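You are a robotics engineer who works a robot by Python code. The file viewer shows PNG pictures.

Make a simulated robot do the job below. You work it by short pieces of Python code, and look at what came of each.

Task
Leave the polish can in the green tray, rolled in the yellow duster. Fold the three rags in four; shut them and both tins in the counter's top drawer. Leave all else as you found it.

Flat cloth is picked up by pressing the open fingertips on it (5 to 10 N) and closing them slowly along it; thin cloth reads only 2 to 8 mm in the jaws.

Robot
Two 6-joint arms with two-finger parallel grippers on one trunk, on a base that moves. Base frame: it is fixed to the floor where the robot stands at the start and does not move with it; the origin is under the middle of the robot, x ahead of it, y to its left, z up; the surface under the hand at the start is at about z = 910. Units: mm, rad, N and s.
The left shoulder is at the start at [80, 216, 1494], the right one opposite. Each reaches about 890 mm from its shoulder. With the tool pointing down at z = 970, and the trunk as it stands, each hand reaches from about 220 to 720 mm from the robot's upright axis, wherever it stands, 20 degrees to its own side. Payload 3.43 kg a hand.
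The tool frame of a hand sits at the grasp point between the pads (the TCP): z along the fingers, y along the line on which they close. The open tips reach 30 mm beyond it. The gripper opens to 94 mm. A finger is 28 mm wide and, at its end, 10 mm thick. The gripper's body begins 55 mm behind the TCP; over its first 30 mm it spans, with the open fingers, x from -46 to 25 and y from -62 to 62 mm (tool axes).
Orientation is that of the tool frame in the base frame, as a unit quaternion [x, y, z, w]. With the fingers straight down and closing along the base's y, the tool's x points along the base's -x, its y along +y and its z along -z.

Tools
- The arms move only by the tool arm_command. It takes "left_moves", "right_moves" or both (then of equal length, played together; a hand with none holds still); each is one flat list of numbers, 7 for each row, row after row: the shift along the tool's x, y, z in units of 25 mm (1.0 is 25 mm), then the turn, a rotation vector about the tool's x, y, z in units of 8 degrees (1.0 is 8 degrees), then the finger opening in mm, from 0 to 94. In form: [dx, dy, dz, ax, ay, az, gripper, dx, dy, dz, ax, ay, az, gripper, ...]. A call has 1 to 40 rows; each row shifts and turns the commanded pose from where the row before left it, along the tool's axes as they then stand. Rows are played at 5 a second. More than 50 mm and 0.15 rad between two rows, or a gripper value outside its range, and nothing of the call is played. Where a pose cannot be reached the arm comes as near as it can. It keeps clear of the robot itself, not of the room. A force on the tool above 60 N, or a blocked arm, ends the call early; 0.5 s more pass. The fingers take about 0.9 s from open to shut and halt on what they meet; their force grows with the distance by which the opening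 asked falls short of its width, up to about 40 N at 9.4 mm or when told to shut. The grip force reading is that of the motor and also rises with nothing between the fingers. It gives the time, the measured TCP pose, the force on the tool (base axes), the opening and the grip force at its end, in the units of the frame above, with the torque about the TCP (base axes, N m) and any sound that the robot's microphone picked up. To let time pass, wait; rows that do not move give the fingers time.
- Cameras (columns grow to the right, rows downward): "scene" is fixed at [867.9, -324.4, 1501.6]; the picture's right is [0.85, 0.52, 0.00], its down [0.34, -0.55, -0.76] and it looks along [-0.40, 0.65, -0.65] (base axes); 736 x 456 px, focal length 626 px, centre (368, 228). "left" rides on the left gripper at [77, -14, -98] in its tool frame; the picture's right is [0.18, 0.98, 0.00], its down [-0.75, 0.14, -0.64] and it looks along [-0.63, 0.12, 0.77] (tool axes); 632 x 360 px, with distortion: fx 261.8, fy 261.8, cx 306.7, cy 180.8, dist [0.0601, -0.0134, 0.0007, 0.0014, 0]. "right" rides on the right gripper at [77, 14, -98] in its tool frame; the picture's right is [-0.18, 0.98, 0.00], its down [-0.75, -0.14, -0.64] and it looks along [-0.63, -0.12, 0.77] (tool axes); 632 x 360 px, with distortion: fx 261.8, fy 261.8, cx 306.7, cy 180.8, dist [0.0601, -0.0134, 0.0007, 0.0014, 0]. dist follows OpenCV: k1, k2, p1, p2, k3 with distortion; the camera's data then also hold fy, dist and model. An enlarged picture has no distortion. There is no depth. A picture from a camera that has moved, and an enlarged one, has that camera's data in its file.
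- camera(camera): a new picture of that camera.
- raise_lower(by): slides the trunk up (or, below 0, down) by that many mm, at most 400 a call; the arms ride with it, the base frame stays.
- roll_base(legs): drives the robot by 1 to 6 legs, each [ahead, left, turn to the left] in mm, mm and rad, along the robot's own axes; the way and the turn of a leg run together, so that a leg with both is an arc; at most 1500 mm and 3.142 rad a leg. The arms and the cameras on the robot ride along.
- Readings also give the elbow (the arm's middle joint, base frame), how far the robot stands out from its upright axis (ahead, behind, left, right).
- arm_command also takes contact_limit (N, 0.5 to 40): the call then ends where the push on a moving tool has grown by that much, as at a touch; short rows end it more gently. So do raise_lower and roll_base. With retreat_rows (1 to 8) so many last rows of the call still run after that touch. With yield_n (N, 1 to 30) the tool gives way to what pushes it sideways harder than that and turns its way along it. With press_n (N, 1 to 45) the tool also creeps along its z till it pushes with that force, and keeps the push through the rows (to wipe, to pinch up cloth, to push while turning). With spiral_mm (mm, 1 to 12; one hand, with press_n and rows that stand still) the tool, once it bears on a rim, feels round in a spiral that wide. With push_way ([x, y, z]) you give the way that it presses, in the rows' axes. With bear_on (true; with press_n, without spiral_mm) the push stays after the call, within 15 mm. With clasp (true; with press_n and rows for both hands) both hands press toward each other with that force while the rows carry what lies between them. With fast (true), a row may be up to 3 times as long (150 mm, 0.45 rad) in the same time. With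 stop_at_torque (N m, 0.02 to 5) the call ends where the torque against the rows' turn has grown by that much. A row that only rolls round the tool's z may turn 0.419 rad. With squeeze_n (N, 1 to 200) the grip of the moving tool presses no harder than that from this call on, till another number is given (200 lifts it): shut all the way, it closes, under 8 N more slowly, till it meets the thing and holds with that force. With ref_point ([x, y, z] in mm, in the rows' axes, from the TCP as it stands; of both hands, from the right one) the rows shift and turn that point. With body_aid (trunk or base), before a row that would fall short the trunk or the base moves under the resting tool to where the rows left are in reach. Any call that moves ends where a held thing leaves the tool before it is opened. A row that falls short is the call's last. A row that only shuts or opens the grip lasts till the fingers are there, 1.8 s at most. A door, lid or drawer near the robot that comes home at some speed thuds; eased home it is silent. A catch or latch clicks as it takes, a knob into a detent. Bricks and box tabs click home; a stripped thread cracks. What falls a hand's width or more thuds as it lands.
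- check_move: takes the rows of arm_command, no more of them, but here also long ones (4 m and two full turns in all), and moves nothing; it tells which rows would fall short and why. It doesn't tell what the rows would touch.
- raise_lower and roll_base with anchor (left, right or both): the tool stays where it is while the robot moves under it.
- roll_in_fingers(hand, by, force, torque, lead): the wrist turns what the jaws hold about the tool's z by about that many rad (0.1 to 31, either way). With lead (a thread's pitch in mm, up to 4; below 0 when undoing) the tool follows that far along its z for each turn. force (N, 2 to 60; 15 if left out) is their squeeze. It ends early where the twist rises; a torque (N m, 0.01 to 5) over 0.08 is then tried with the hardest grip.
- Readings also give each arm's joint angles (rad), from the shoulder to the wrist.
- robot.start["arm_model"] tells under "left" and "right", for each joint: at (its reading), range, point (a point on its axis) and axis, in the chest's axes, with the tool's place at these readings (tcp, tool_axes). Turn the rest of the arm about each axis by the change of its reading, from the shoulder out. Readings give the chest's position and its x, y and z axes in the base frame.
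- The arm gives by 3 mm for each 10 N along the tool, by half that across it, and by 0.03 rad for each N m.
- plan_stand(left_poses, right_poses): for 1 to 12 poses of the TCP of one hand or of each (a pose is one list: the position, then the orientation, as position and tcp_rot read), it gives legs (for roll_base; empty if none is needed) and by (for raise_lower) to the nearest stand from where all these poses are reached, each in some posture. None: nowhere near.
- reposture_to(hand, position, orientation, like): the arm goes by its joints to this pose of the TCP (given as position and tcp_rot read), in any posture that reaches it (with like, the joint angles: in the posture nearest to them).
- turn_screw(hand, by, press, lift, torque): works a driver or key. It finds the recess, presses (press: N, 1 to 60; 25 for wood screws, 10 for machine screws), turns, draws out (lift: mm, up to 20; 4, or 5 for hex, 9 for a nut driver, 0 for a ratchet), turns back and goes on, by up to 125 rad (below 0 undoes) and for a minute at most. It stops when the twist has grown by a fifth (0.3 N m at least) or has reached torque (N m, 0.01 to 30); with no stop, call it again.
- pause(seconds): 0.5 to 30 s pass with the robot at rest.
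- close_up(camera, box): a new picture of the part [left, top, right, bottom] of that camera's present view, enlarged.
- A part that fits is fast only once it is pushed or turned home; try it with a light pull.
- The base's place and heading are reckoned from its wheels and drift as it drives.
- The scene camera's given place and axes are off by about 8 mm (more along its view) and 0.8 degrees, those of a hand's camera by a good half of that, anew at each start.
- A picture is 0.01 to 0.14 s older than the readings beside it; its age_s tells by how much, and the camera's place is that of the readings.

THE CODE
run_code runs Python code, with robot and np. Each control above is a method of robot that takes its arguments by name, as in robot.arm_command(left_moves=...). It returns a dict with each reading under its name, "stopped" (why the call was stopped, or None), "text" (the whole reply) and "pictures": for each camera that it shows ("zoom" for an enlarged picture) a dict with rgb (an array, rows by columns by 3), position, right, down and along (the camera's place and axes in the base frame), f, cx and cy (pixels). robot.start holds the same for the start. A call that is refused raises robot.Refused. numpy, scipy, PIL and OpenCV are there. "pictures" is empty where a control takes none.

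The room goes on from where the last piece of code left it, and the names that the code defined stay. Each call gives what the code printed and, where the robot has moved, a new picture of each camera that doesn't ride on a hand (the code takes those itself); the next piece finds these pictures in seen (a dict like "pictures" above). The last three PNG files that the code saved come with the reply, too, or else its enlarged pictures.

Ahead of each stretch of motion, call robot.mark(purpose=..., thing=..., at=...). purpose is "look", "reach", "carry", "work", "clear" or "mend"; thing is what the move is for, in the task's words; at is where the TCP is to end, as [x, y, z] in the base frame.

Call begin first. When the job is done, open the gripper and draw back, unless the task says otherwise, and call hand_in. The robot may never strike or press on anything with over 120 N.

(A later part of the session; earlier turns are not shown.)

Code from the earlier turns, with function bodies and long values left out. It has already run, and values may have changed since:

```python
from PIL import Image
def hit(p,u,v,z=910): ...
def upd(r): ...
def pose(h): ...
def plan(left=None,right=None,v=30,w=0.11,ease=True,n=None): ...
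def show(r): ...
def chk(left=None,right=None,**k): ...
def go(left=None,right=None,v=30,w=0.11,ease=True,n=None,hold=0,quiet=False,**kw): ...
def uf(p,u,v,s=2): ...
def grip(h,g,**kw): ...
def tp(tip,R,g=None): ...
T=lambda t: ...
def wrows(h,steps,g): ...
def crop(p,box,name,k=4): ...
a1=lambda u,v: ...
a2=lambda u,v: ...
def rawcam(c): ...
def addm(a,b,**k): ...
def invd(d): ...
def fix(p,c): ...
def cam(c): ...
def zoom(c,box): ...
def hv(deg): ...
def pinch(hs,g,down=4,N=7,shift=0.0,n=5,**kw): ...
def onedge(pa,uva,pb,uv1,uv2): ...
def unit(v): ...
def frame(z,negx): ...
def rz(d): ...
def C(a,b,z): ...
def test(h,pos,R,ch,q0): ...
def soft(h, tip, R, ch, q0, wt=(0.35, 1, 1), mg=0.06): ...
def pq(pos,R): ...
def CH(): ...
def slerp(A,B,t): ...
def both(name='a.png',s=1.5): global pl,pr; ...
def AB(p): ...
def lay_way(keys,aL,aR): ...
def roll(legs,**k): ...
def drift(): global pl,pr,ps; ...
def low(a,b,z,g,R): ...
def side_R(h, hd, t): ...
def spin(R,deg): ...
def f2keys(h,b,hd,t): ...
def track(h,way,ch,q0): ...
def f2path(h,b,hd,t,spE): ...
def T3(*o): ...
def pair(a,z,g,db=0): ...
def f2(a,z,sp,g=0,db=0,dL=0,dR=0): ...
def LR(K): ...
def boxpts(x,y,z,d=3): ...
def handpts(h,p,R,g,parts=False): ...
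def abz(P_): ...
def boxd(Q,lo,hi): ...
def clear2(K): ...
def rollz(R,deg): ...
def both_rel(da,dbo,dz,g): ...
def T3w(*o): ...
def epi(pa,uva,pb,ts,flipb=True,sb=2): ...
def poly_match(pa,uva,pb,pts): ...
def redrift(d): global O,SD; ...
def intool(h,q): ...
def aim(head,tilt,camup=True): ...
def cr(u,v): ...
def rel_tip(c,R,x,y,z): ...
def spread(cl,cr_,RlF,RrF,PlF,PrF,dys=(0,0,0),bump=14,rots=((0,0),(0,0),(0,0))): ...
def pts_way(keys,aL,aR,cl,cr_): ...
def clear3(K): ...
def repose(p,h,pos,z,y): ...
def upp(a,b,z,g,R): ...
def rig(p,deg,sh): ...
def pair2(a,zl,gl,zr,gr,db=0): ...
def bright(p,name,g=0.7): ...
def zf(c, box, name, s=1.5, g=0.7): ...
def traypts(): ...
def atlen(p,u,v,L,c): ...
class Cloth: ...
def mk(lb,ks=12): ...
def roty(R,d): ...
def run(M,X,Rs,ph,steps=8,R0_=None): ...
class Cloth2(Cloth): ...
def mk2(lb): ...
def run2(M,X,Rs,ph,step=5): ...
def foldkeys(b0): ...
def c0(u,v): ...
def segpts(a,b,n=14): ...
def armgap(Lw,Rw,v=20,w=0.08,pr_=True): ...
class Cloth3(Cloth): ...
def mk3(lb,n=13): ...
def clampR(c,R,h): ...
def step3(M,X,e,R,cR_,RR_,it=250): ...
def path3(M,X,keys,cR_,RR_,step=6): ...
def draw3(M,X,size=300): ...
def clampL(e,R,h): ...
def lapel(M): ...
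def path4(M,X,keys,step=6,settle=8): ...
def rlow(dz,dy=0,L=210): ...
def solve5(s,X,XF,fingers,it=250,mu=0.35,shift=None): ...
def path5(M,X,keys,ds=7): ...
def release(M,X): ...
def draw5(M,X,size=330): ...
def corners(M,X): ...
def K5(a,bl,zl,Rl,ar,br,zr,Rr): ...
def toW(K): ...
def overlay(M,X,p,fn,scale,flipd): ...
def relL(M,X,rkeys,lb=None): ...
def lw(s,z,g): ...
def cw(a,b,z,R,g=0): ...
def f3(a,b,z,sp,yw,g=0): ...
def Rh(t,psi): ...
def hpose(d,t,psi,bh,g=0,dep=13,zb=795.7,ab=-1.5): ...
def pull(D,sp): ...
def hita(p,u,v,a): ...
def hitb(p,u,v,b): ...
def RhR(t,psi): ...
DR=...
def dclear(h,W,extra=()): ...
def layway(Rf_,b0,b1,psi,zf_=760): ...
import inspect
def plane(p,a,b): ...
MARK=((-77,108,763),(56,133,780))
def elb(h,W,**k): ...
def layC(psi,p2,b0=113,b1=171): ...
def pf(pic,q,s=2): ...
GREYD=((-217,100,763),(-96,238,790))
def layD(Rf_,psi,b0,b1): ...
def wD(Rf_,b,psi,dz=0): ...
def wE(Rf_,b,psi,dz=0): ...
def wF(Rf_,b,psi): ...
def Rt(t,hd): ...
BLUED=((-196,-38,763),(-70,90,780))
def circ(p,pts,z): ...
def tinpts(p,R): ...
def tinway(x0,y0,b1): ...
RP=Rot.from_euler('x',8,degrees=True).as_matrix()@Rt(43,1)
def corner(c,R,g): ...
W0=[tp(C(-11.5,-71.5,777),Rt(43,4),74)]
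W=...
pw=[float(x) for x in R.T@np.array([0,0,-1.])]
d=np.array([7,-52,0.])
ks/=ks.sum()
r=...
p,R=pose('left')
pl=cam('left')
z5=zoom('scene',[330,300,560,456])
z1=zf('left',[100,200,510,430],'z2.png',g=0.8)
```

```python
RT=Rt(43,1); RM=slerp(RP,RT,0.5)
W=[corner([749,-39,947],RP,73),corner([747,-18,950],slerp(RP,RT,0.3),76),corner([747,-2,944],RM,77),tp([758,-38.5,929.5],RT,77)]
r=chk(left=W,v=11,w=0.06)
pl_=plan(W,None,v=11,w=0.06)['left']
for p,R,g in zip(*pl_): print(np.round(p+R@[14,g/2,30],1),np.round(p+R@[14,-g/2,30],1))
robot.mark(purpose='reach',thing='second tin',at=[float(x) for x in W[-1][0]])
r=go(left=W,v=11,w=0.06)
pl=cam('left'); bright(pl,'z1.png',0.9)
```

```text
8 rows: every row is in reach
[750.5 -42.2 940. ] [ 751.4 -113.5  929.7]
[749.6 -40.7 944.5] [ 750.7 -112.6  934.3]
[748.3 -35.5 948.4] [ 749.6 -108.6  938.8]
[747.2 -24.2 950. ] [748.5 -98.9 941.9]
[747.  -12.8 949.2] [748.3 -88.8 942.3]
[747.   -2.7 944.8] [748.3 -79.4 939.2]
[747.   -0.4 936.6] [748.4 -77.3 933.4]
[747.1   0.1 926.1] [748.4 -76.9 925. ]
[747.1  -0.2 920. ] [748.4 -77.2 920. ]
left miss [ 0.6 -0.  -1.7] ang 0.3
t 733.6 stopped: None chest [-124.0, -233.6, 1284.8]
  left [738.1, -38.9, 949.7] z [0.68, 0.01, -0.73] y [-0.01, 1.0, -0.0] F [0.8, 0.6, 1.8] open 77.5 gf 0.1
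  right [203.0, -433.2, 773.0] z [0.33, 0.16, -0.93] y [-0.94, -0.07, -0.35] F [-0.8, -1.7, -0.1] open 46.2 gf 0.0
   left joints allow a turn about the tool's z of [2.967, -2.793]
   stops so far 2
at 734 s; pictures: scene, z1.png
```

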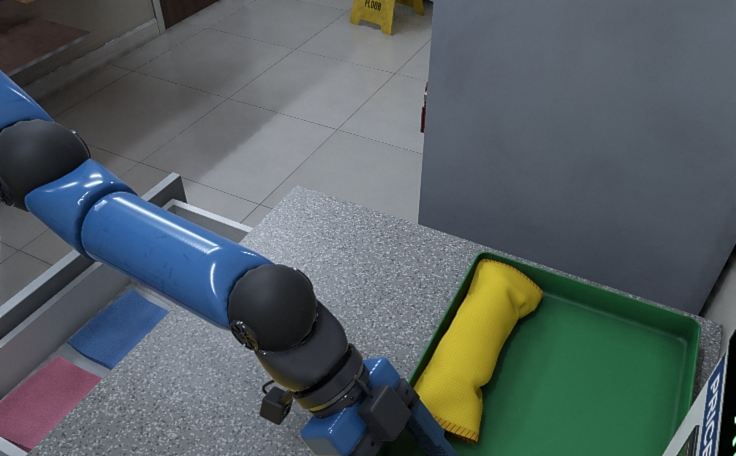

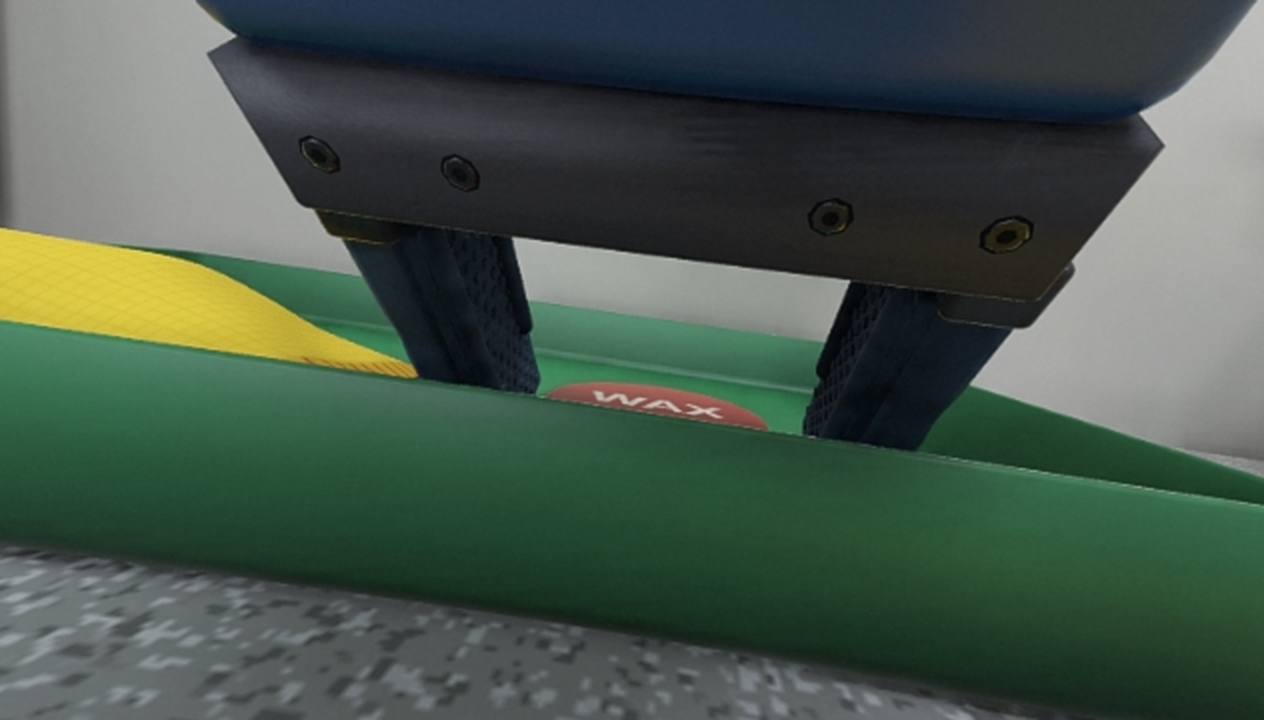

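```python
r=grip('left',0,squeeze_n=20)
W=tinway(758,-38.5,22)
r=chk(left=W+[tp(C(-11,22,775),Rt(43,4),0)],v=26,w=0.1)
TIN2=((-53,-101,763),(7,-42,790))
pl_=plan(W+[tp(C(-11,22,776),Rt(43,4),0)],None,v=26,w=0.1)['left']
for w in list(zip(*pl_)):
    w=(w[0],w[1],74); Q=abz(handpts('left',*w)); print(AB(w[0]+30*w[1][:,2]).round(),[round(boxd(Q,*o)) for o in (DR[0],DR[1],DR[5],BLUED,GREYD,MARK,TIN2)],'roll',round(boxd(handpts('left',w[0],w[1],57),(695,24,910),(780,280,962))))
```

```text
t 735.4 stopped: None chest [-124.0, -233.6, 1284.8]
  left [737.9, -38.6, 949.4] z [0.68, 0.01, -0.73] y [-0.01, 1.0, -0.0] F [0.5, 0.5, 1.3] open 56.4 gf 19.9
  right [203.0, -433.3, 772.9] z [0.33, 0.16, -0.93] y [-0.94, -0.07, -0.35] F [-0.8, -1.7, -0.2] open 46.2 gf 0.1
   left_mean force [0.64, 0.63, 1.75]
   right_mean force [-0.8, -1.67, -0.14]
   left joints allow a turn about the tool's z of [2.967, -2.793]
   stops so far 2
27 rows: every row is in reach
[381. -68. 928.] [434, 430, 8, 328, 375, 283, 261] roll 16
[381. -68. 938.] [437, 434, 19, 334, 380, 289, 268] roll 16
[379. -68. 958.] [442, 440, 38, 346, 390, 301, 281] roll 17
[368. -67. 982.] [440, 440, 63, 354, 396, 311, 290] roll 27
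[349. -65. 988.] [424, 425, 68, 344, 386, 305, 281] roll 29
[327. -60. 988.] [405, 407, 68, 328, 370, 294, 267] roll 26
[302. -52. 988.] [383, 386, 68, 310, 350, 281, 254] roll 34
[276. -43. 987.] [360, 364, 68, 293, 330, 270, 241] roll 49
[250. -34. 987.] [338, 344, 68, 277, 311, 261, 231] roll 70
[226. -26. 987.] [318, 325, 67, 264, 293, 255, 223] roll 92
[202. -18. 985.] [298, 306, 66, 251, 277, 250, 216] roll 114
[178. -10. 982.] [277, 287, 63, 238, 260, 234, 211] roll 137
[154.  -1. 978.] [257, 267, 59, 227, 244, 218, 207] roll 160
[131.   7. 974.] [236, 246, 54, 217, 229, 203, 203] roll 184
[107.  14. 969.] [215, 225, 49, 209, 217, 190, 191] roll 206
[ 83.  19. 964.] [195, 205, 45, 204, 207, 180, 178] roll 230
[ 58.  22. 960.] [174, 186, 41, 200, 202, 175, 166] roll 254
[ 32.  23. 956.] [153, 169, 37, 190, 199, 172, 159] roll 280
[  5.  22. 953.] [134, 154, 34, 176, 181, 168, 155] roll 307
[-16.  22. 947.] [119, 142, 39, 164, 166, 163, 149] roll 328
[-32.  22. 927.] [94, 118, 34, 141, 142, 144, 129] roll 344
[-36.  22. 902.] [70, 93, 25, 116, 119, 120, 105] roll 347
[-36.  22. 877.] [50, 67, 25, 91, 97, 96, 80] roll 348
[-34.  22. 852.] [33, 44, 25, 68, 80, 74, 56] roll 349
[-25.  22. 829.] [21, 32, 32, 53, 69, 56, 34] roll 344
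[-15.  22. 806.] [26, 22, 41, 40, 60, 42, 18] roll 340
[-11.  22. 786.] [30, 16, 37, 21, 45, 34, 10] roll 343
[-11.  22. 776.] [30, 16, 37, 11, 36, 31, 9] roll 346
at 735 s; pictures: scene
```

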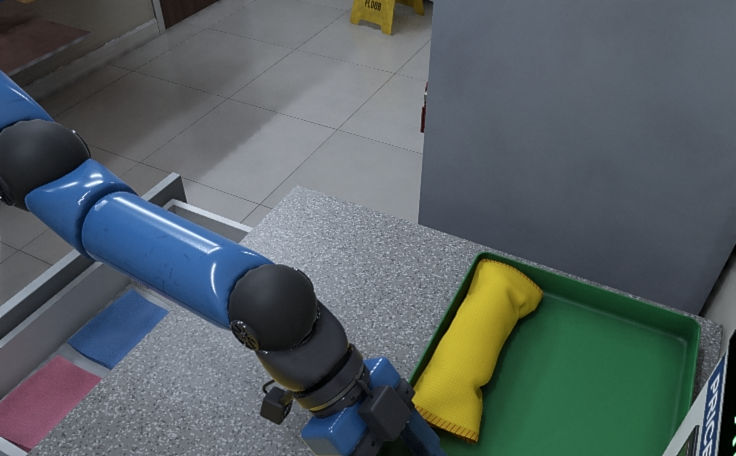

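```python
W=tinway(758,-38.5,30); W[-1]=tp(C(-11,30,785),Rt(43,4),0)
r=chk(left=W,v=26,w=0.1)
robot.mark(purpose='carry',thing='second tin',at=[float(x) for x in tp(C(-11,30,775),Rt(43,4))[0]])
r=go(left=W,v=26,w=0.1)
if not r['stopped'] and r['left_opening']>54:
    p,R=pose('left'); dz=(p+30*R[:,2])[2]-773
    r=upd(robot.arm_command(left_moves=wrows('left',[[0,0,-dz*k] for k in (0.35,0.3,0.2,0.15)],0),contact_limit=5)); show(r)
p,R=pose('left'); print(AB(p+30*R[:,2]))
pl=cam('left'); bright(pl,'z1.png',0.8)
```

```text
26 rows: every row is in reach
left miss [-0.3 -1.5  0.7] ang 0.2
t 741.1 stopped: None chest [-124.1, -233.7, 1284.8]
  left [339.7, 29.9, 807.6] z [0.68, 0.05, -0.73] y [-0.07, 1.0, 0.0] F [0.0, 1.9, 0.8] open 56.4 gf 19.4
  right [203.0, -433.3, 772.9] z [0.33, 0.16, -0.93] y [-0.94, -0.07, -0.35] F [-0.7, -1.7, -0.1] open 46.2 gf 0.0
   left joints allow a turn about the tool's z of [2.793, -2.967]
   stops so far 2
t 742.2 stopped: None chest [-124.1, -233.6, 1284.8]
  left [339.8, 30.0, 795.4] z [0.68, 0.05, -0.73] y [-0.07, 1.0, 0.0] F [0.9, 1.2, 0.8] open 56.4 gf 19.8
  right [203.0, -433.3, 773.0] z [0.33, 0.16, -0.93] y [-0.94, -0.07, -0.35] F [-0.8, -1.7, -0.1] open 46.2 gf 0.1
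   left joints allow a turn about the tool's z of [2.793, -2.967]
   stops so far 2
[-11.3  28.7 773.4]
at 742 s; pictures: scene, z1.png
```

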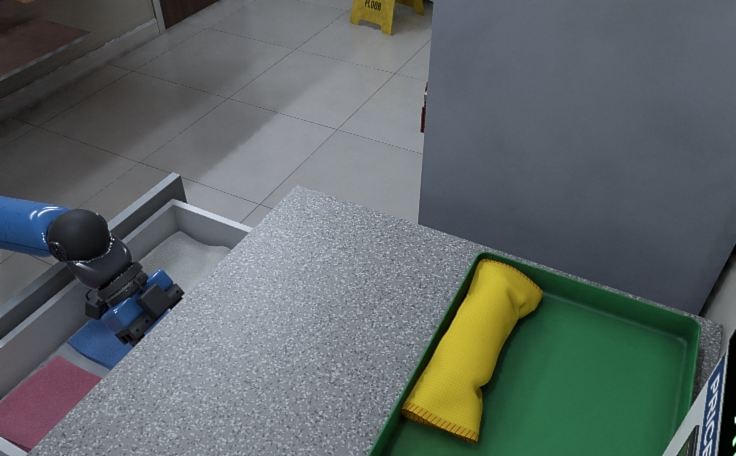

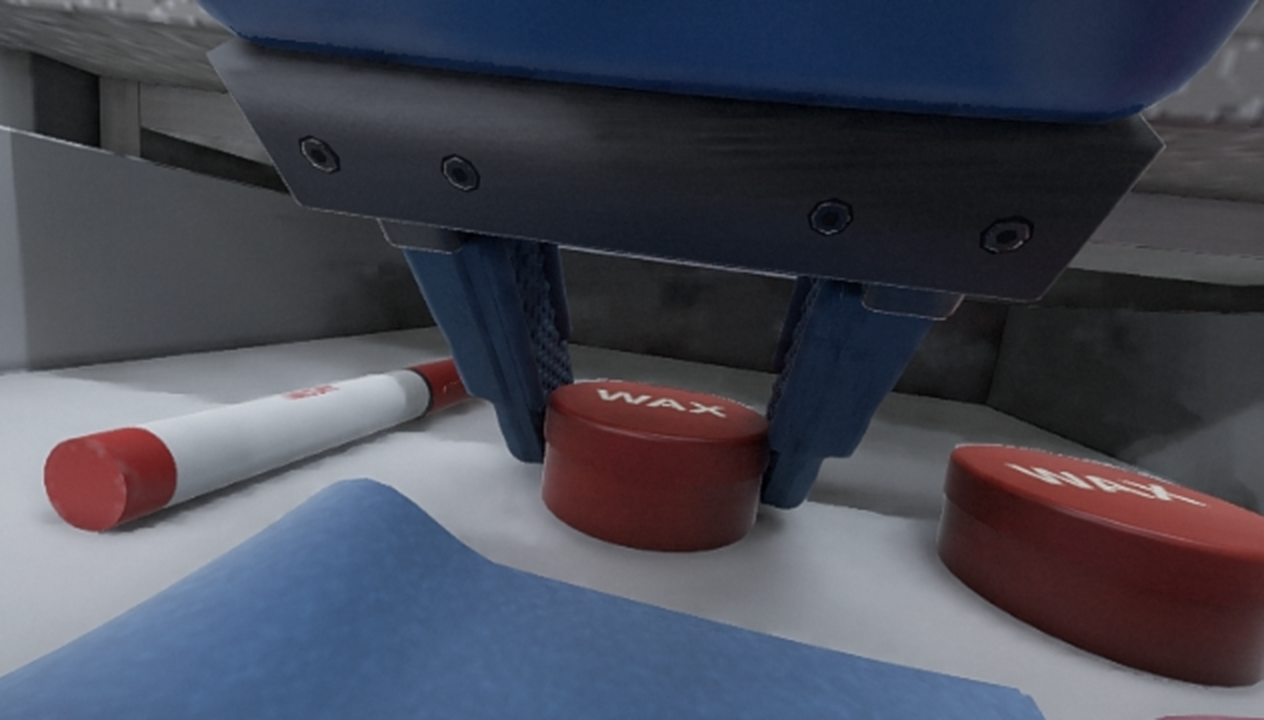

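```python
r=upd(robot.arm_command(left_moves=wrows('left',[[0,0,-1.5],[0,0,-1.0]],0),contact_limit=5)); show(r)
p,R=pose('left'); print(AB(p+30*R[:,2]))
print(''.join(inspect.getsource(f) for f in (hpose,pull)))
z1=zf('left',[330,250,680,450],'z1.png',g=0.7)
```

```text
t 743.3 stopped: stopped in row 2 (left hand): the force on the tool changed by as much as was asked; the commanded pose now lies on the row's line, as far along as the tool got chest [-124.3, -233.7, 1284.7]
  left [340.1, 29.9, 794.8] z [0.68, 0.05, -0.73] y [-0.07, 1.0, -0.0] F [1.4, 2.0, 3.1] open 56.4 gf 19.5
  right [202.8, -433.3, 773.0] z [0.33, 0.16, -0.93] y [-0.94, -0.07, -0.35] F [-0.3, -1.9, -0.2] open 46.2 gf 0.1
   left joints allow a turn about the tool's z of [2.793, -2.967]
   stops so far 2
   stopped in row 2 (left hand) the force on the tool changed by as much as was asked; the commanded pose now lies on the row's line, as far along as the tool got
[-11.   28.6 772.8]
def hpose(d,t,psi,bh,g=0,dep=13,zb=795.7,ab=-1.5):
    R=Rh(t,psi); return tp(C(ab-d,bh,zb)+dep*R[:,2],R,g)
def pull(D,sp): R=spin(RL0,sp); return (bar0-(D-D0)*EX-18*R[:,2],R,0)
at 743 s; pictures: scene, z1.png
```

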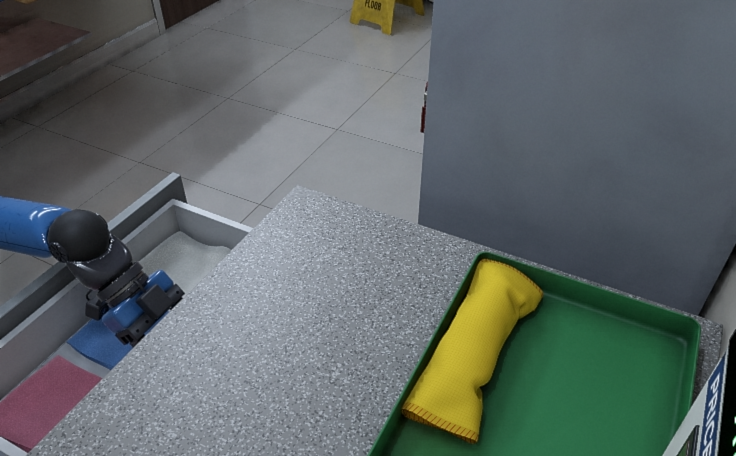

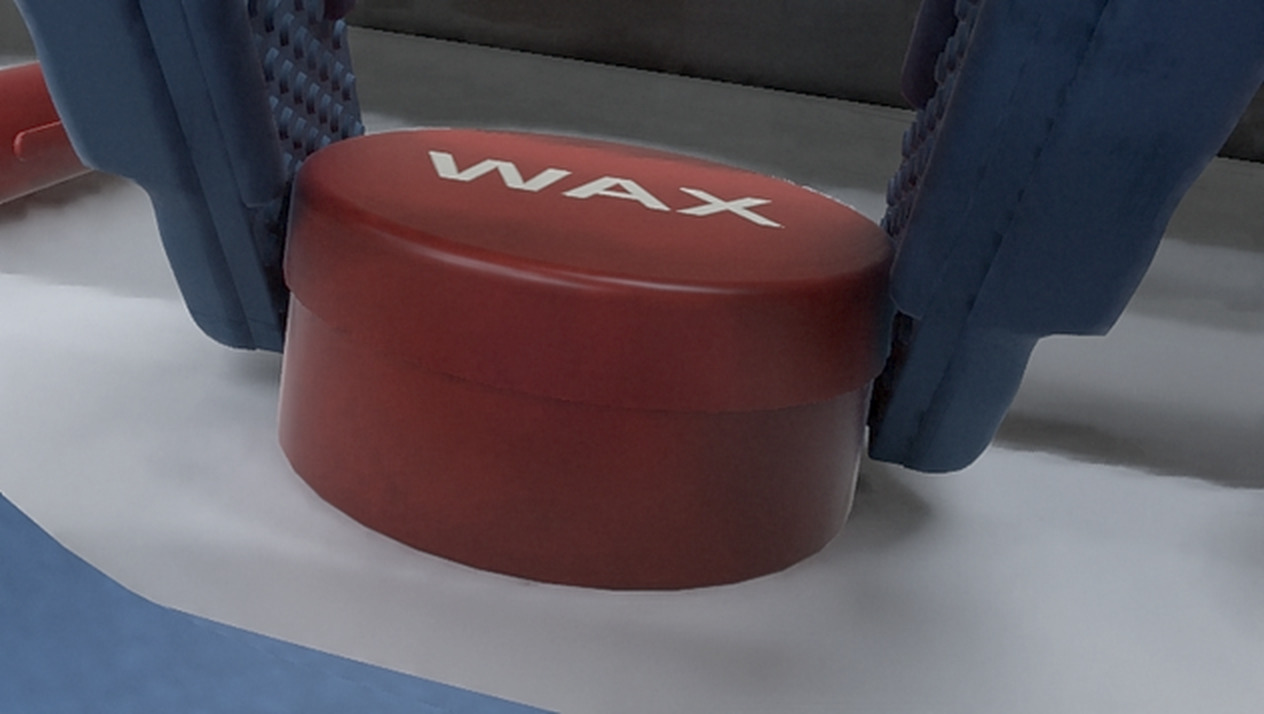

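```python
W0=[tp(C(-11,28.6,774),Rt(43,4),74)]
W=[tp(C(-18,28,803),Rt(42,4),74),tp(C(-40,27,850),Rt(36,4),66),tp(C(-70,26,885),Rt(27,4),50)]
r=chk(left=W0+W,v=22,w=0.1); dclear('left',W,[BLUED])
robot.mark(purpose='clear',thing='second tin',at=[float(x) for x in W[-1][0]])
r=go(left=W0,n=2,ease=False,hold=1,quiet=True); print(r['left_opening'])
r=go(left=W,v=22,w=0.1)
pl=cam('left'); bright(pl,'z1.png',0.8)
```

```text
8 rows: every row is in reach
left [-18.  28. 803.] {'panel': 24, 'front': 21, 'Lw': 149, 'Rw': 159, 'floor': 31, 'slab': 43, 'rail': 53} [40]
left [-40.  27. 850.] {'panel': 39, 'front': 53, 'Lw': 162, 'Rw': 170, 'floor': 79, 'slab': 31, 'rail': 66} [65]
left [-70.  26. 885.] {'panel': 78, 'front': 107, 'Lw': 181, 'Rw': 187, 'floor': 116, 'slab': 57, 'rail': 97} [99]
74.5
left miss [-0.7  0.7 -0. ] ang 0.5
t 746.4 stopped: None chest [-124.1, -233.7, 1284.8]
  left [287.5, 24.5, 911.7] z [0.46, 0.03, -0.89] y [-0.06, 1.0, 0.0] F [2.8, 1.0, -0.8] open 51.5 gf 0.0
  right [202.9, -433.3, 773.0] z [0.33, 0.16, -0.93] y [-0.94, -0.07, -0.35] F [-0.4, -1.8, -0.2] open 46.2 gf 0.0
   left joints allow a turn about the tool's z of [2.793, -2.967]
   stops so far 2
at 746 s; pictures: scene, z1.png
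```

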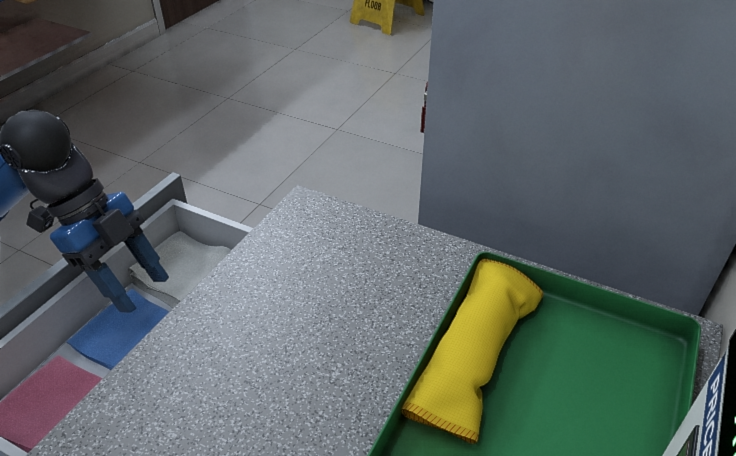

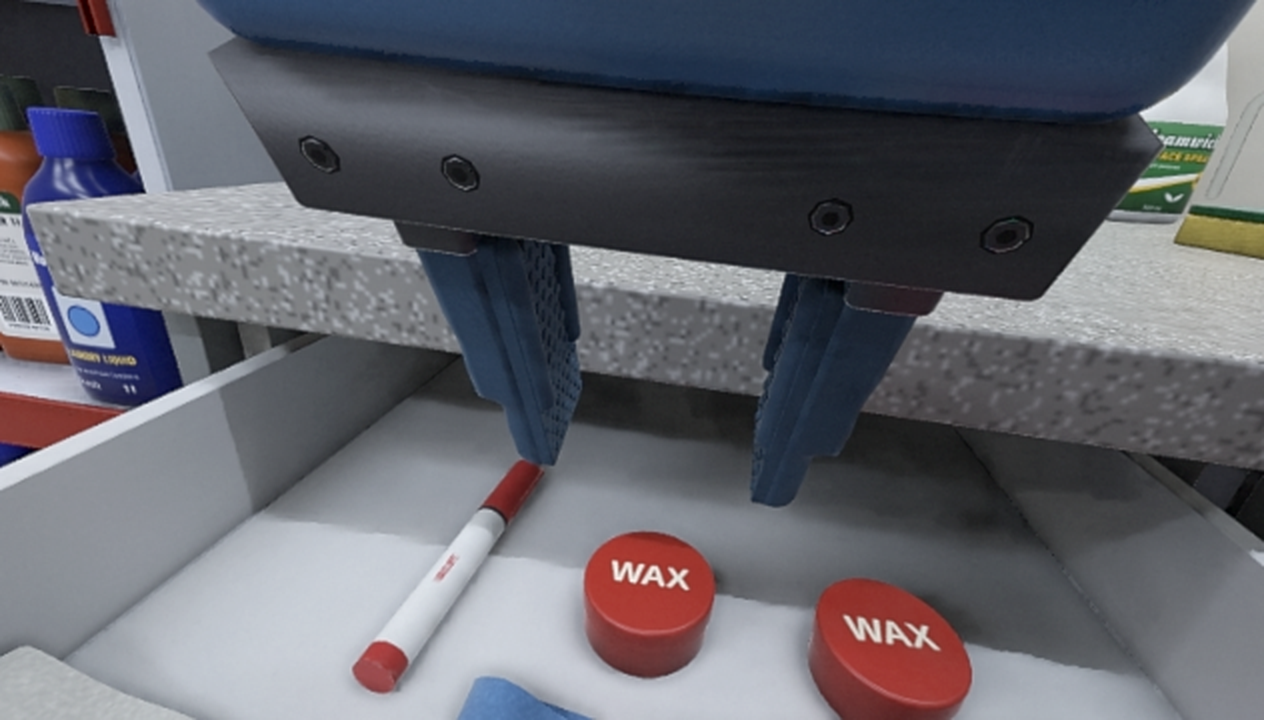

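```python
robot.mark(purpose='reach',thing="drawer's handle",at=[float(x) for x in pose('left')[0]])
r=upd(robot.raise_lower(by=219,anchor='left')); show(r)
def pushp(ab,t,g=30,gap=0,b=24):
    R=Rt(t,3.9); return tp(C(ab,b,795.7)+(20+gap)*R[:,0]+14*R[:,2],R,g)
W1=[tp(C(-150,25,905),Rt(12,3.9),42),tp(C(-228,24,905),Rt(2,3.9),36)]
W2=[tp(C(-285,24,890),Rt(2,3.9),32),tp(C(-318,24,840),Rt(4,3.9),30),pushp(-286,7,30,8)]
W3=[pushp(-270,8),pushp(-150,22),pushp(-30,35),pushp(2,36)]
r=chk(left=W1+W2+W3,v=22,w=0.1)
elb('left',W1+W2+W3,v=45,w=0.15)
BAR=((-292,-78,790),(-280,125,802))
dclear('left',list(zip(*plan(W1+W2,None,v=22,w=0.1)['left'])),[BAR])
w=W3[-1]; Q=abz(handpts('left',*w)); print('end: slab',boxd(Q,*DR[5]),'panel',boxd(Q,(37,-235,720),(60,283,866)))
```

```text
t 750.2 stopped: None chest [-124.2, -233.7, 1503.2]
  left [287.4, 24.1, 911.1] z [0.46, 0.03, -0.89] y [-0.06, 1.0, 0.01] F [0.9, 0.9, 0.2] open 51.5 gf 0.1
  right [203.2, -433.5, 991.9] z [0.33, 0.16, -0.93] y [-0.94, -0.07, -0.35] F [0.7, -0.6, -3.5] open 46.2 gf 0.1
   stops so far 2
30 rows: left hand would fall short: row 13, 14 (row 13: the arm would meet the robot's body; short by 15.0 mm and 0.0 rad; another posture of the arm reaches the last pose; with body_aid the robot looks for a place from which the rows are in reach)
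0 [-71.  26. 884.] elbow [   6.  206. -357.] wr [ 318.  251. -410.] [ 0.14 -0.3   1.82  0.04 -1.04 -0.09] 0.0
1 [-87.  26. 891.] elbow [  -0.  205. -355.] wr [ 314.  250. -397.] [ 0.14 -0.32  1.88  0.03 -1.14 -0.09] 0.0
2 [-121.   26.  902.] elbow [ -10.  203. -353.] wr [ 305.  249. -377.] [ 0.14 -0.35  1.96  0.02 -1.31 -0.08] 0.0
3 [-166.   25.  905.] elbow [ -26.  201. -349.] wr [ 290.  248. -367.] [ 0.14 -0.39  2.02  0.01 -1.46 -0.08] 0.0
4 [-213.   24.  905.] elbow [ -48.  196. -341.] wr [ 267.  246. -364.] [ 0.15 -0.46  2.07  0.01 -1.55 -0.09] 0.0
5 [-259.   24.  900.] elbow [ -82.  188. -326.] wr [ 230.  243. -368.] [ 0.17 -0.57  2.12  0.   -1.52 -0.11] 0.0
6 [-296.   24.  882.] elbow [-112.  175. -308.] wr [ 191.  240. -386.] [ 0.2  -0.66  2.1   0.01 -1.4  -0.14] 0.0
7 [-318.   24.  842.] elbow [-121.  164. -300.] wr [ 163.  239. -426.] [ 0.25 -0.7   1.98  0.01 -1.21 -0.19] 0.0
8 [-315.   24.  791.] elbow [-105.  165. -311.] wr [ 157.  238. -479.] [ 0.26 -0.65  1.78  0.02 -1.03 -0.21] 0.0
9 [-289.   24.  779.] elbow [ -88.  176. -322.] wr [ 175.  239. -491.] [ 0.23 -0.59  1.72  0.03 -0.99 -0.18] 0.0
10 [-243.   24.  778.] elbow [ -68.  186. -332.] wr [ 201.  241. -496.] [ 0.19 -0.52  1.67  0.04 -0.92 -0.15] 0.0
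11 [-197.   24.  776.] elbow [ -45.  194. -342.] wr [ 226.  243. -504.] [ 0.17 -0.45  1.61  0.05 -0.84 -0.14] 0.0
12 [-151.   24.  775.] elbow [ -19.  200. -351.] wr [ 253.  245. -512.] [ 0.15 -0.38  1.53  0.05 -0.75 -0.13] 0.0
13 [-105.   24.  774.] elbow [  10.  206. -358.] wr [ 281.  247. -522.] [ 0.14 -0.29  1.44  0.06 -0.66 -0.12] 0.0
14 [-60.  24. 773.] elbow [  42.  211. -362.] wr [ 310.  249. -533.] [ 0.13 -0.2   1.33  0.07 -0.55 -0.12] 0.0
15 [-24.  24. 773.] elbow [  71.  215. -364.] wr [ 336.  250. -539.] [ 0.12 -0.12  1.23  0.08 -0.49 -0.12] 0.0
16 [ -6.  24. 773.] elbow [  88.  217. -364.] wr [ 352.  251. -540.] [ 0.12 -0.07  1.18  0.08 -0.48 -0.12] 0.0
left [-71.  26. 884.] {'panel': 76, 'front': 106, 'Lw': 181, 'Rw': 187, 'floor': 115, 'slab': 58, 'rail': 97} [152]
left [-79.  26. 888.] {'panel': 83, 'front': 114, 'Lw': 183, 'Rw': 189, 'floor': 119, 'slab': 67, 'rail': 106} [157]
left [-97.  26. 895.] {'panel': 98, 'front': 119, 'Lw': 187, 'Rw': 192, 'floor': 126, 'slab': 84, 'rail': 125} [167]
left [-120.   26.  901.] {'panel': 102, 'front': 104, 'Lw': 190, 'Rw': 195, 'floor': 134, 'slab': 106, 'rail': 148} [175]
left [-142.   25.  905.] {'panel': 82, 'front': 90, 'Lw': 193, 'Rw': 197, 'floor': 139, 'slab': 129, 'rail': 170} [159]
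left [-165.   25.  905.] {'panel': 63, 'front': 77, 'Lw': 195, 'Rw': 198, 'floor': 140, 'slab': 151, 'rail': 192} [143]
left [-188.   24.  905.] {'panel': 47, 'front': 70, 'Lw': 196, 'Rw': 199, 'floor': 140, 'slab': 174, 'rail': 215} [128]
left [-211.   24.  905.] {'panel': 38, 'front': 69, 'Lw': 198, 'Rw': 200, 'floor': 141, 'slab': 192, 'rail': 237} [116]
left [-234.   24.  905.] {'panel': 38, 'front': 70, 'Lw': 199, 'Rw': 201, 'floor': 142, 'slab': 209, 'rail': 259} [107]
left [-256.   24.  901.] {'panel': 35, 'front': 67, 'Lw': 199, 'Rw': 200, 'floor': 139, 'slab': 228, 'rail': 278} [99]
left [-277.   24.  894.] {'panel': 30, 'front': 67, 'Lw': 199, 'Rw': 201, 'floor': 136, 'slab': 245, 'rail': 294} [91]
left [-293.   24.  884.] {'panel': 33, 'front': 69, 'Lw': 200, 'Rw': 202, 'floor': 132, 'slab': 259, 'rail': 306} [82]
left [-308.   24.  867.] {'panel': 42, 'front': 70, 'Lw': 200, 'Rw': 201, 'floor': 124, 'slab': 271, 'rail': 316} [66]
left [-317.   24.  846.] {'panel': 51, 'front': 72, 'Lw': 192, 'Rw': 194, 'floor': 113, 'slab': 279, 'rail': 321} [46]
left [-318.   24.  826.] {'panel': 52, 'front': 72, 'Lw': 184, 'Rw': 185, 'floor': 99, 'slab': 279, 'rail': 320} [28]
left [-316.   24.  805.] {'panel': 42, 'front': 70, 'Lw': 176, 'Rw': 178, 'floor': 86, 'slab': 279, 'rail': 317} [11]
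left [-314.   24.  788.] {'panel': 30, 'front': 65, 'Lw': 171, 'Rw': 173, 'floor': 77, 'slab': 278, 'rail': 315} [8]
left [-312.   24.  778.] {'panel': 26, 'front': 58, 'Lw': 168, 'Rw': 170, 'floor': 72, 'slab': 277, 'rail': 314} [7]
end: slab 20.461666815894326 panel 31.625108434155
at 750 s; pictures: scene
```

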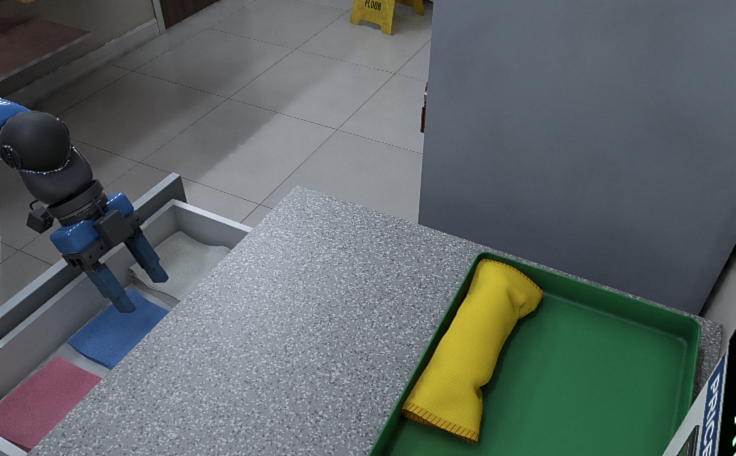

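```python
BB=-8
W1=[tp(C(-140,14,910),Rt(12,3.9),42),tp(C(-205,2,912),Rt(2,3.9),36)]
W2=[tp(C(-282,BB,893),Rt(1,3.9),32),tp(C(-317,BB,840),Rt(3,3.9),30),pushp(-286,6,30,8,BB)]
W3=[pushp(-270,8,b=BB),pushp(-150,22,b=BB),pushp(-30,35,b=BB),pushp(2,36,b=BB)]
r=chk(left=W1+W2+W3,v=22,w=0.1)
if 'every row' in r['text']:
    robot.mark(purpose='reach',thing="drawer's handle",at=[float(x) for x in W2[-1][0]])
    r=go(left=W1,v=24,w=0.1)
    pl=cam('left'); bright(pl,'z1.png',0.85)
    z5=zoom('scene',[0,200,280,456]); Image.fromarray(z5['rgb']).resize((z5['rgb'].shape[1]*2,z5['rgb'].shape[0]*2),Image.LANCZOS).save('z3.png')
```

```text
31 rows: every row is in reach
left miss [0.3 0.1 1.4] ang 0.5
t 752.2 stopped: None chest [-124.2, -233.7, 1503.3]
  left [168.0, -8.3, 943.4] z [0.04, -0.0, -1.0] y [-0.07, 1.0, -0.01] F [1.2, 1.9, -1.3] open 35.5 gf 0.1
  right [203.1, -433.5, 991.9] z [0.33, 0.16, -0.93] y [-0.94, -0.07, -0.35] F [0.7, -0.8, -3.5] open 46.2 gf 0.1
   left joints allow a turn about the tool's z of [2.967, -2.967]
   stops so far 2
at 752 s; pictures: scene, z1.png, z3.png
```

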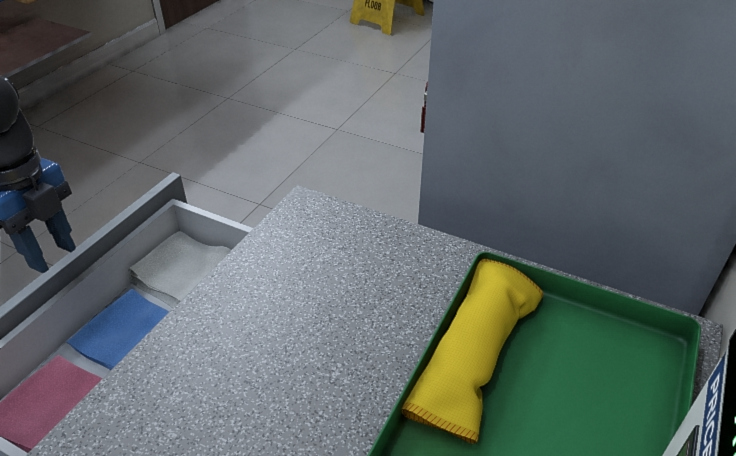

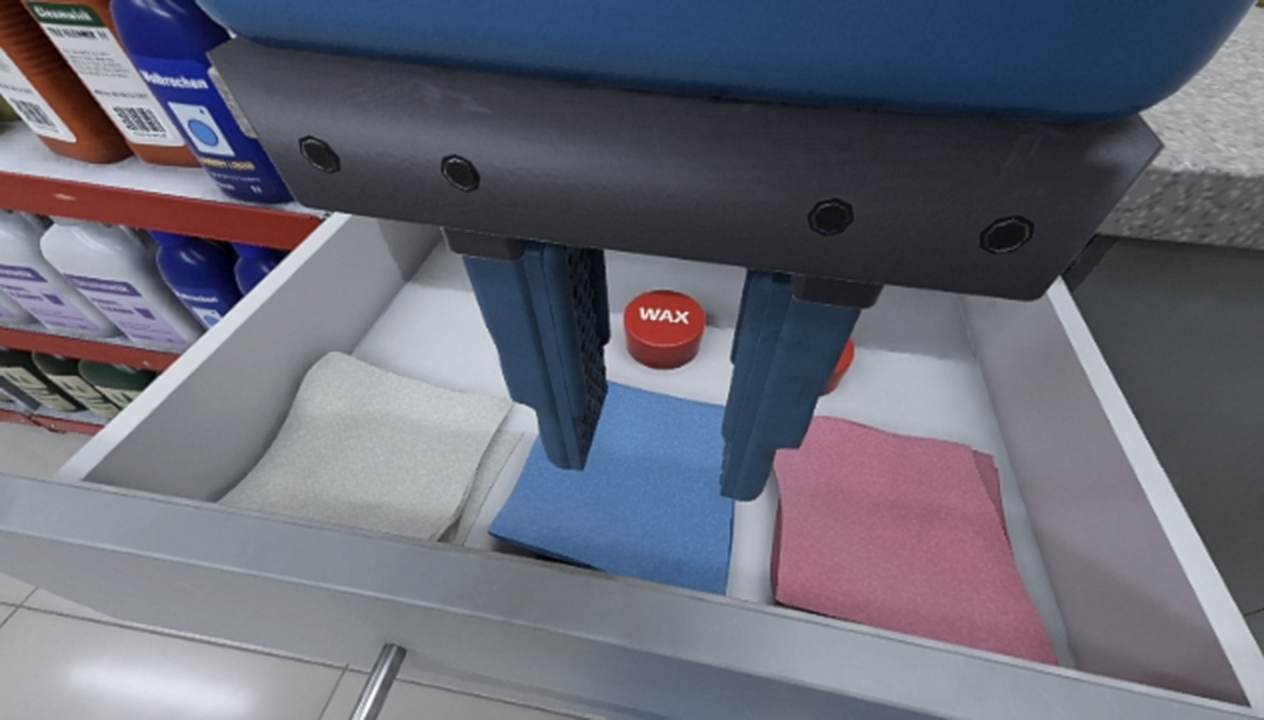

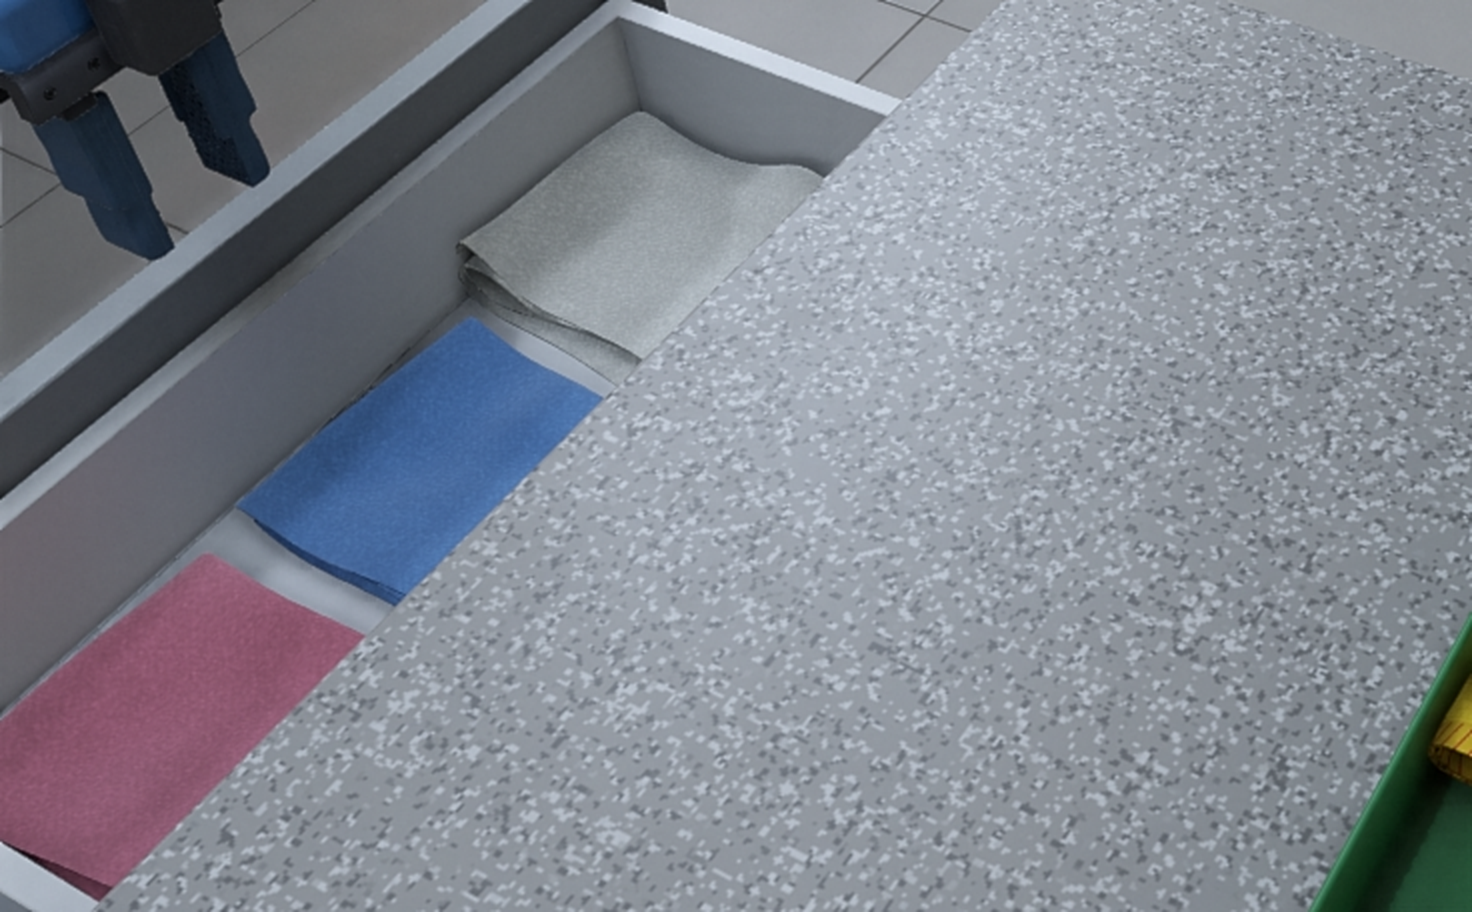

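```python
z1=zf('left',[150,240,420,430],'z1.png',g=1.0)
z2=zf('left',[560,280,830,510],'z2.png',g=0.9)
for n_,uv,z in (('grey top R',(513,402),766),('grey bottom R',(523,434),763),('grey far L',(330,353),784),('pink far L',(822,417),772),('pink far R top',(972,448),768),('pink far R low',(993,455),764),('pink nose L',(772,597),776),('pink nose R',(1056,664),776)):
    print(n_,AB(hit(*uf(pl,*uv),z)))
```

```text
grey top R [-102.   112.1  766. ]
grey bottom R [-122.1   98.5  763. ]
grey far L [-100.2  230.1  784. ]
pink far L [-78.  -82.2 772. ]
pink far R top [ -79.4 -170.2  768. ]
pink far R low [ -79.  -183.7  764. ]
pink nose L [-193.   -54.8  776. ]
pink nose R [-194.5 -176.9  776. ]
at 752 s; pictures: z1.png, z2.png
```

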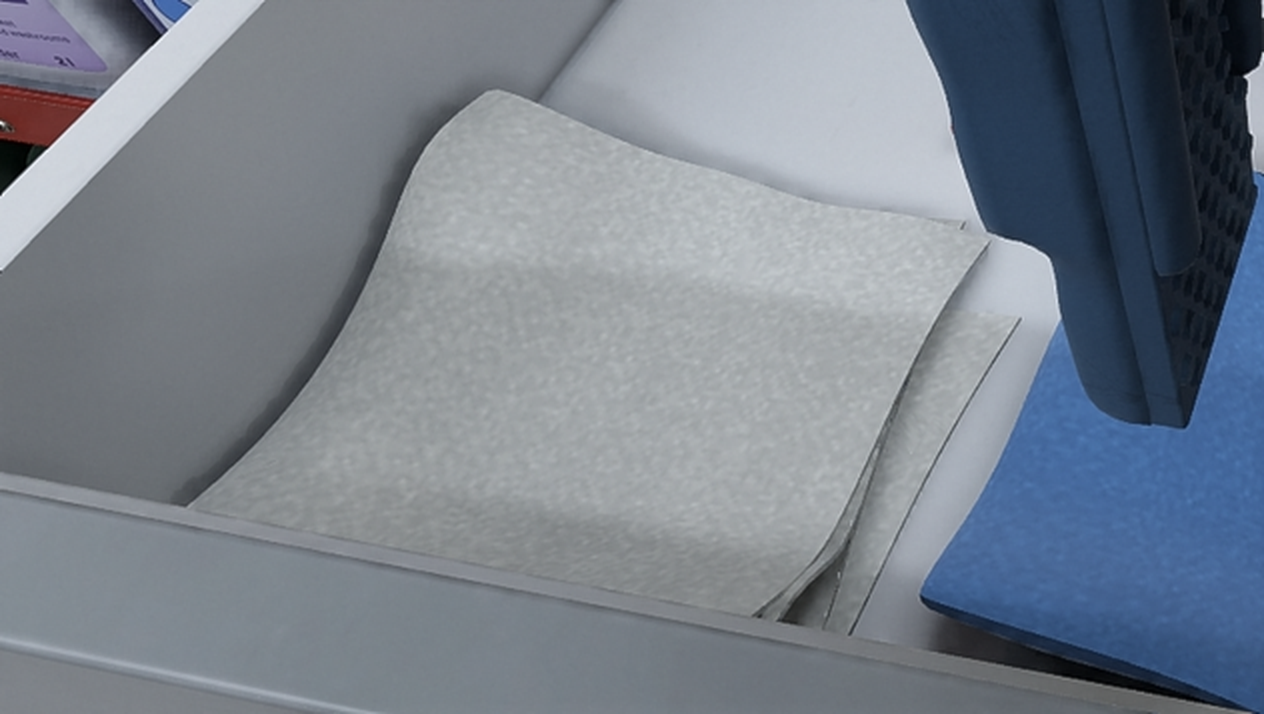

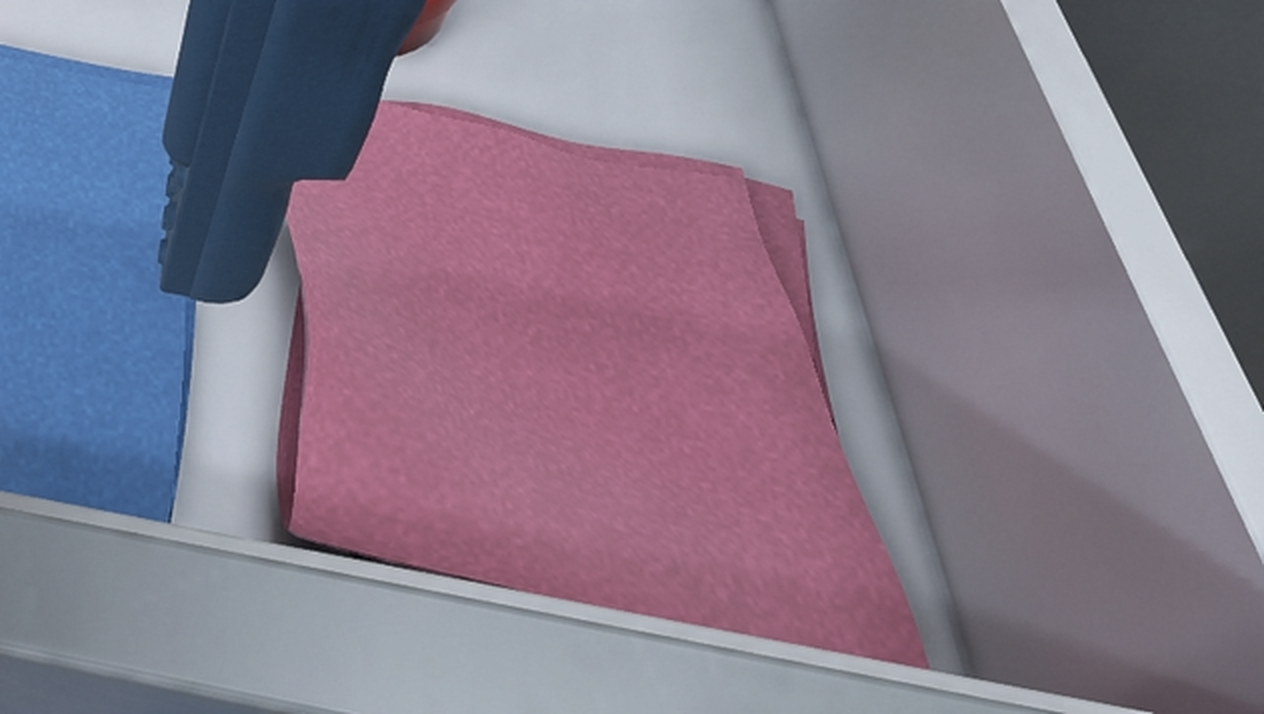

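```python
r=chk(left=W2,v=20,w=0.1)
r=go(left=W2,v=20,w=0.1)
pl=cam('left'); bright(pl,'z1.png',0.8)
p,R=pose('left'); print(AB(p+30*R[:,2]))
```

```text
12 rows: every row is in reach
left miss [-0.3  0.   0.2] ang 0.4
t 755.1 stopped: None chest [-124.2, -233.8, 1503.3]
  left [58.8, -25.8, 808.9] z [0.1, 0.01, -1.0] y [-0.07, 1.0, 0.0] F [0.6, 1.0, 1.2] open 29.6 gf 0.1
  right [203.0, -433.5, 992.0] z [0.33, 0.16, -0.93] y [-0.94, -0.07, -0.35] F [0.7, -1.5, -3.1] open 46.2 gf 0.1
   left joints allow a turn about the tool's z of [3.142, -2.793]
   stops so far 2
[-312.9   -7.9  779. ]
at 755 s; pictures: scene, z1.png
```

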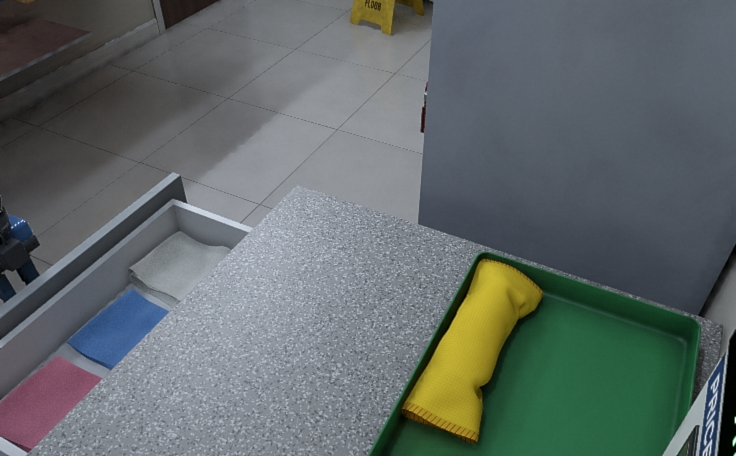

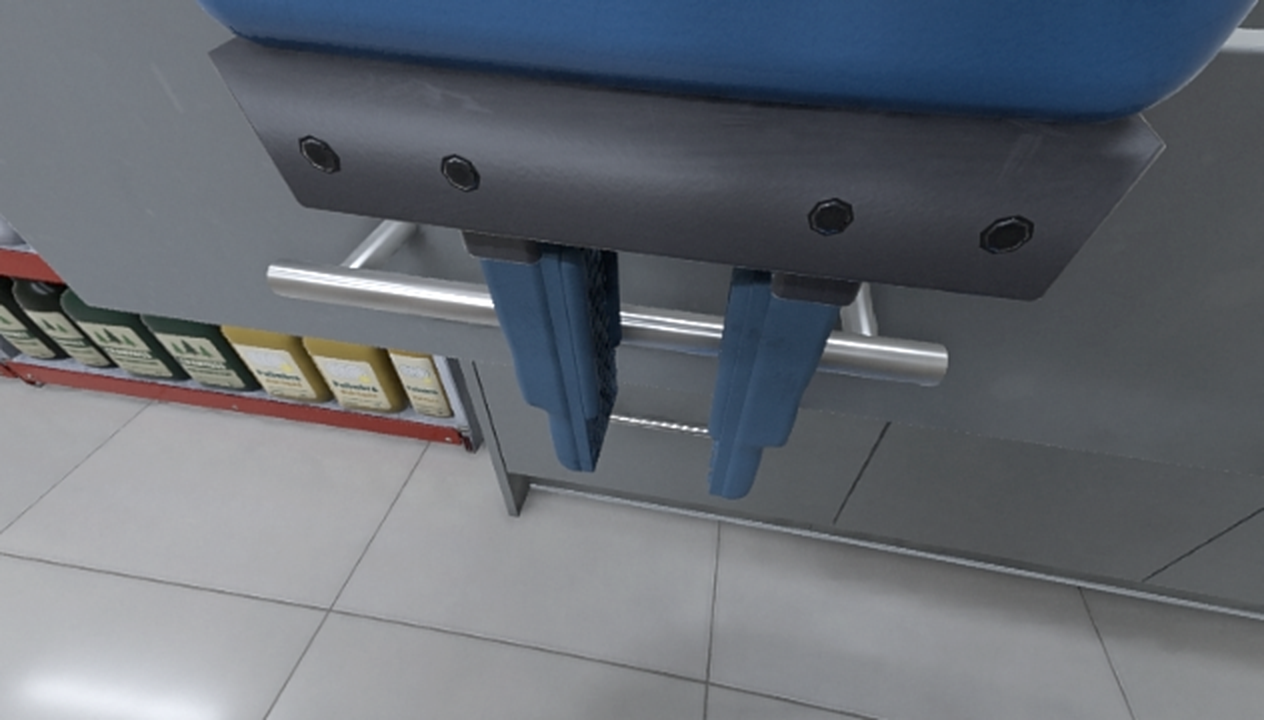

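```python
print('bar',AB(hit(*uf(pl,670,329),795.7)))
W=[pushp(-280,7,b=BB),pushp(-255,10,b=BB),pushp(-150,22,b=BB),pushp(-24,35,b=BB)]
robot.mark(purpose='work',thing="counter's top drawer",at=[float(x) for x in pushp(-1.5,36,b=BB)[0]])
pl_=plan(W,None,v=16,w=0.1)['left']; print(np.round(np.linalg.norm(np.diff(pl_[0],axis=0),axis=1),1))
r=chk(left=W,v=16,w=0.1)
r=go(left=W,v=16,w=0.1)
both('a.png')
```

```text
bar [-285.    -5.6  795.7]
[ 6.1 12.3 15.3 15.3 15.3 15.3 15.3 15.3 15.3 15.3 15.3 15.3 15.3 15.3 15.3 15.3 15.3 12.3  6.1]
19 rows: every row is in reach
left miss [-0.4  0.1  0.2] ang 0.2
t 759.2 stopped: None chest [-124.1, -233.5, 1503.2]
  left [324.1, -7.6, 797.5] z [0.57, 0.04, -0.82] y [-0.07, 1.0, 0.0] F [-3.0, 2.2, -2.5] open 29.8 gf 0.0
  right [203.1, -433.3, 992.0] z [0.33, 0.16, -0.93] y [-0.94, -0.07, -0.35] F [1.1, -1.7, -2.4] open 46.2 gf 0.0
   left joints allow a turn about the tool's z of [3.142, -2.793]
   stops so far 2
at 759 s; pictures: scene, a.png
```

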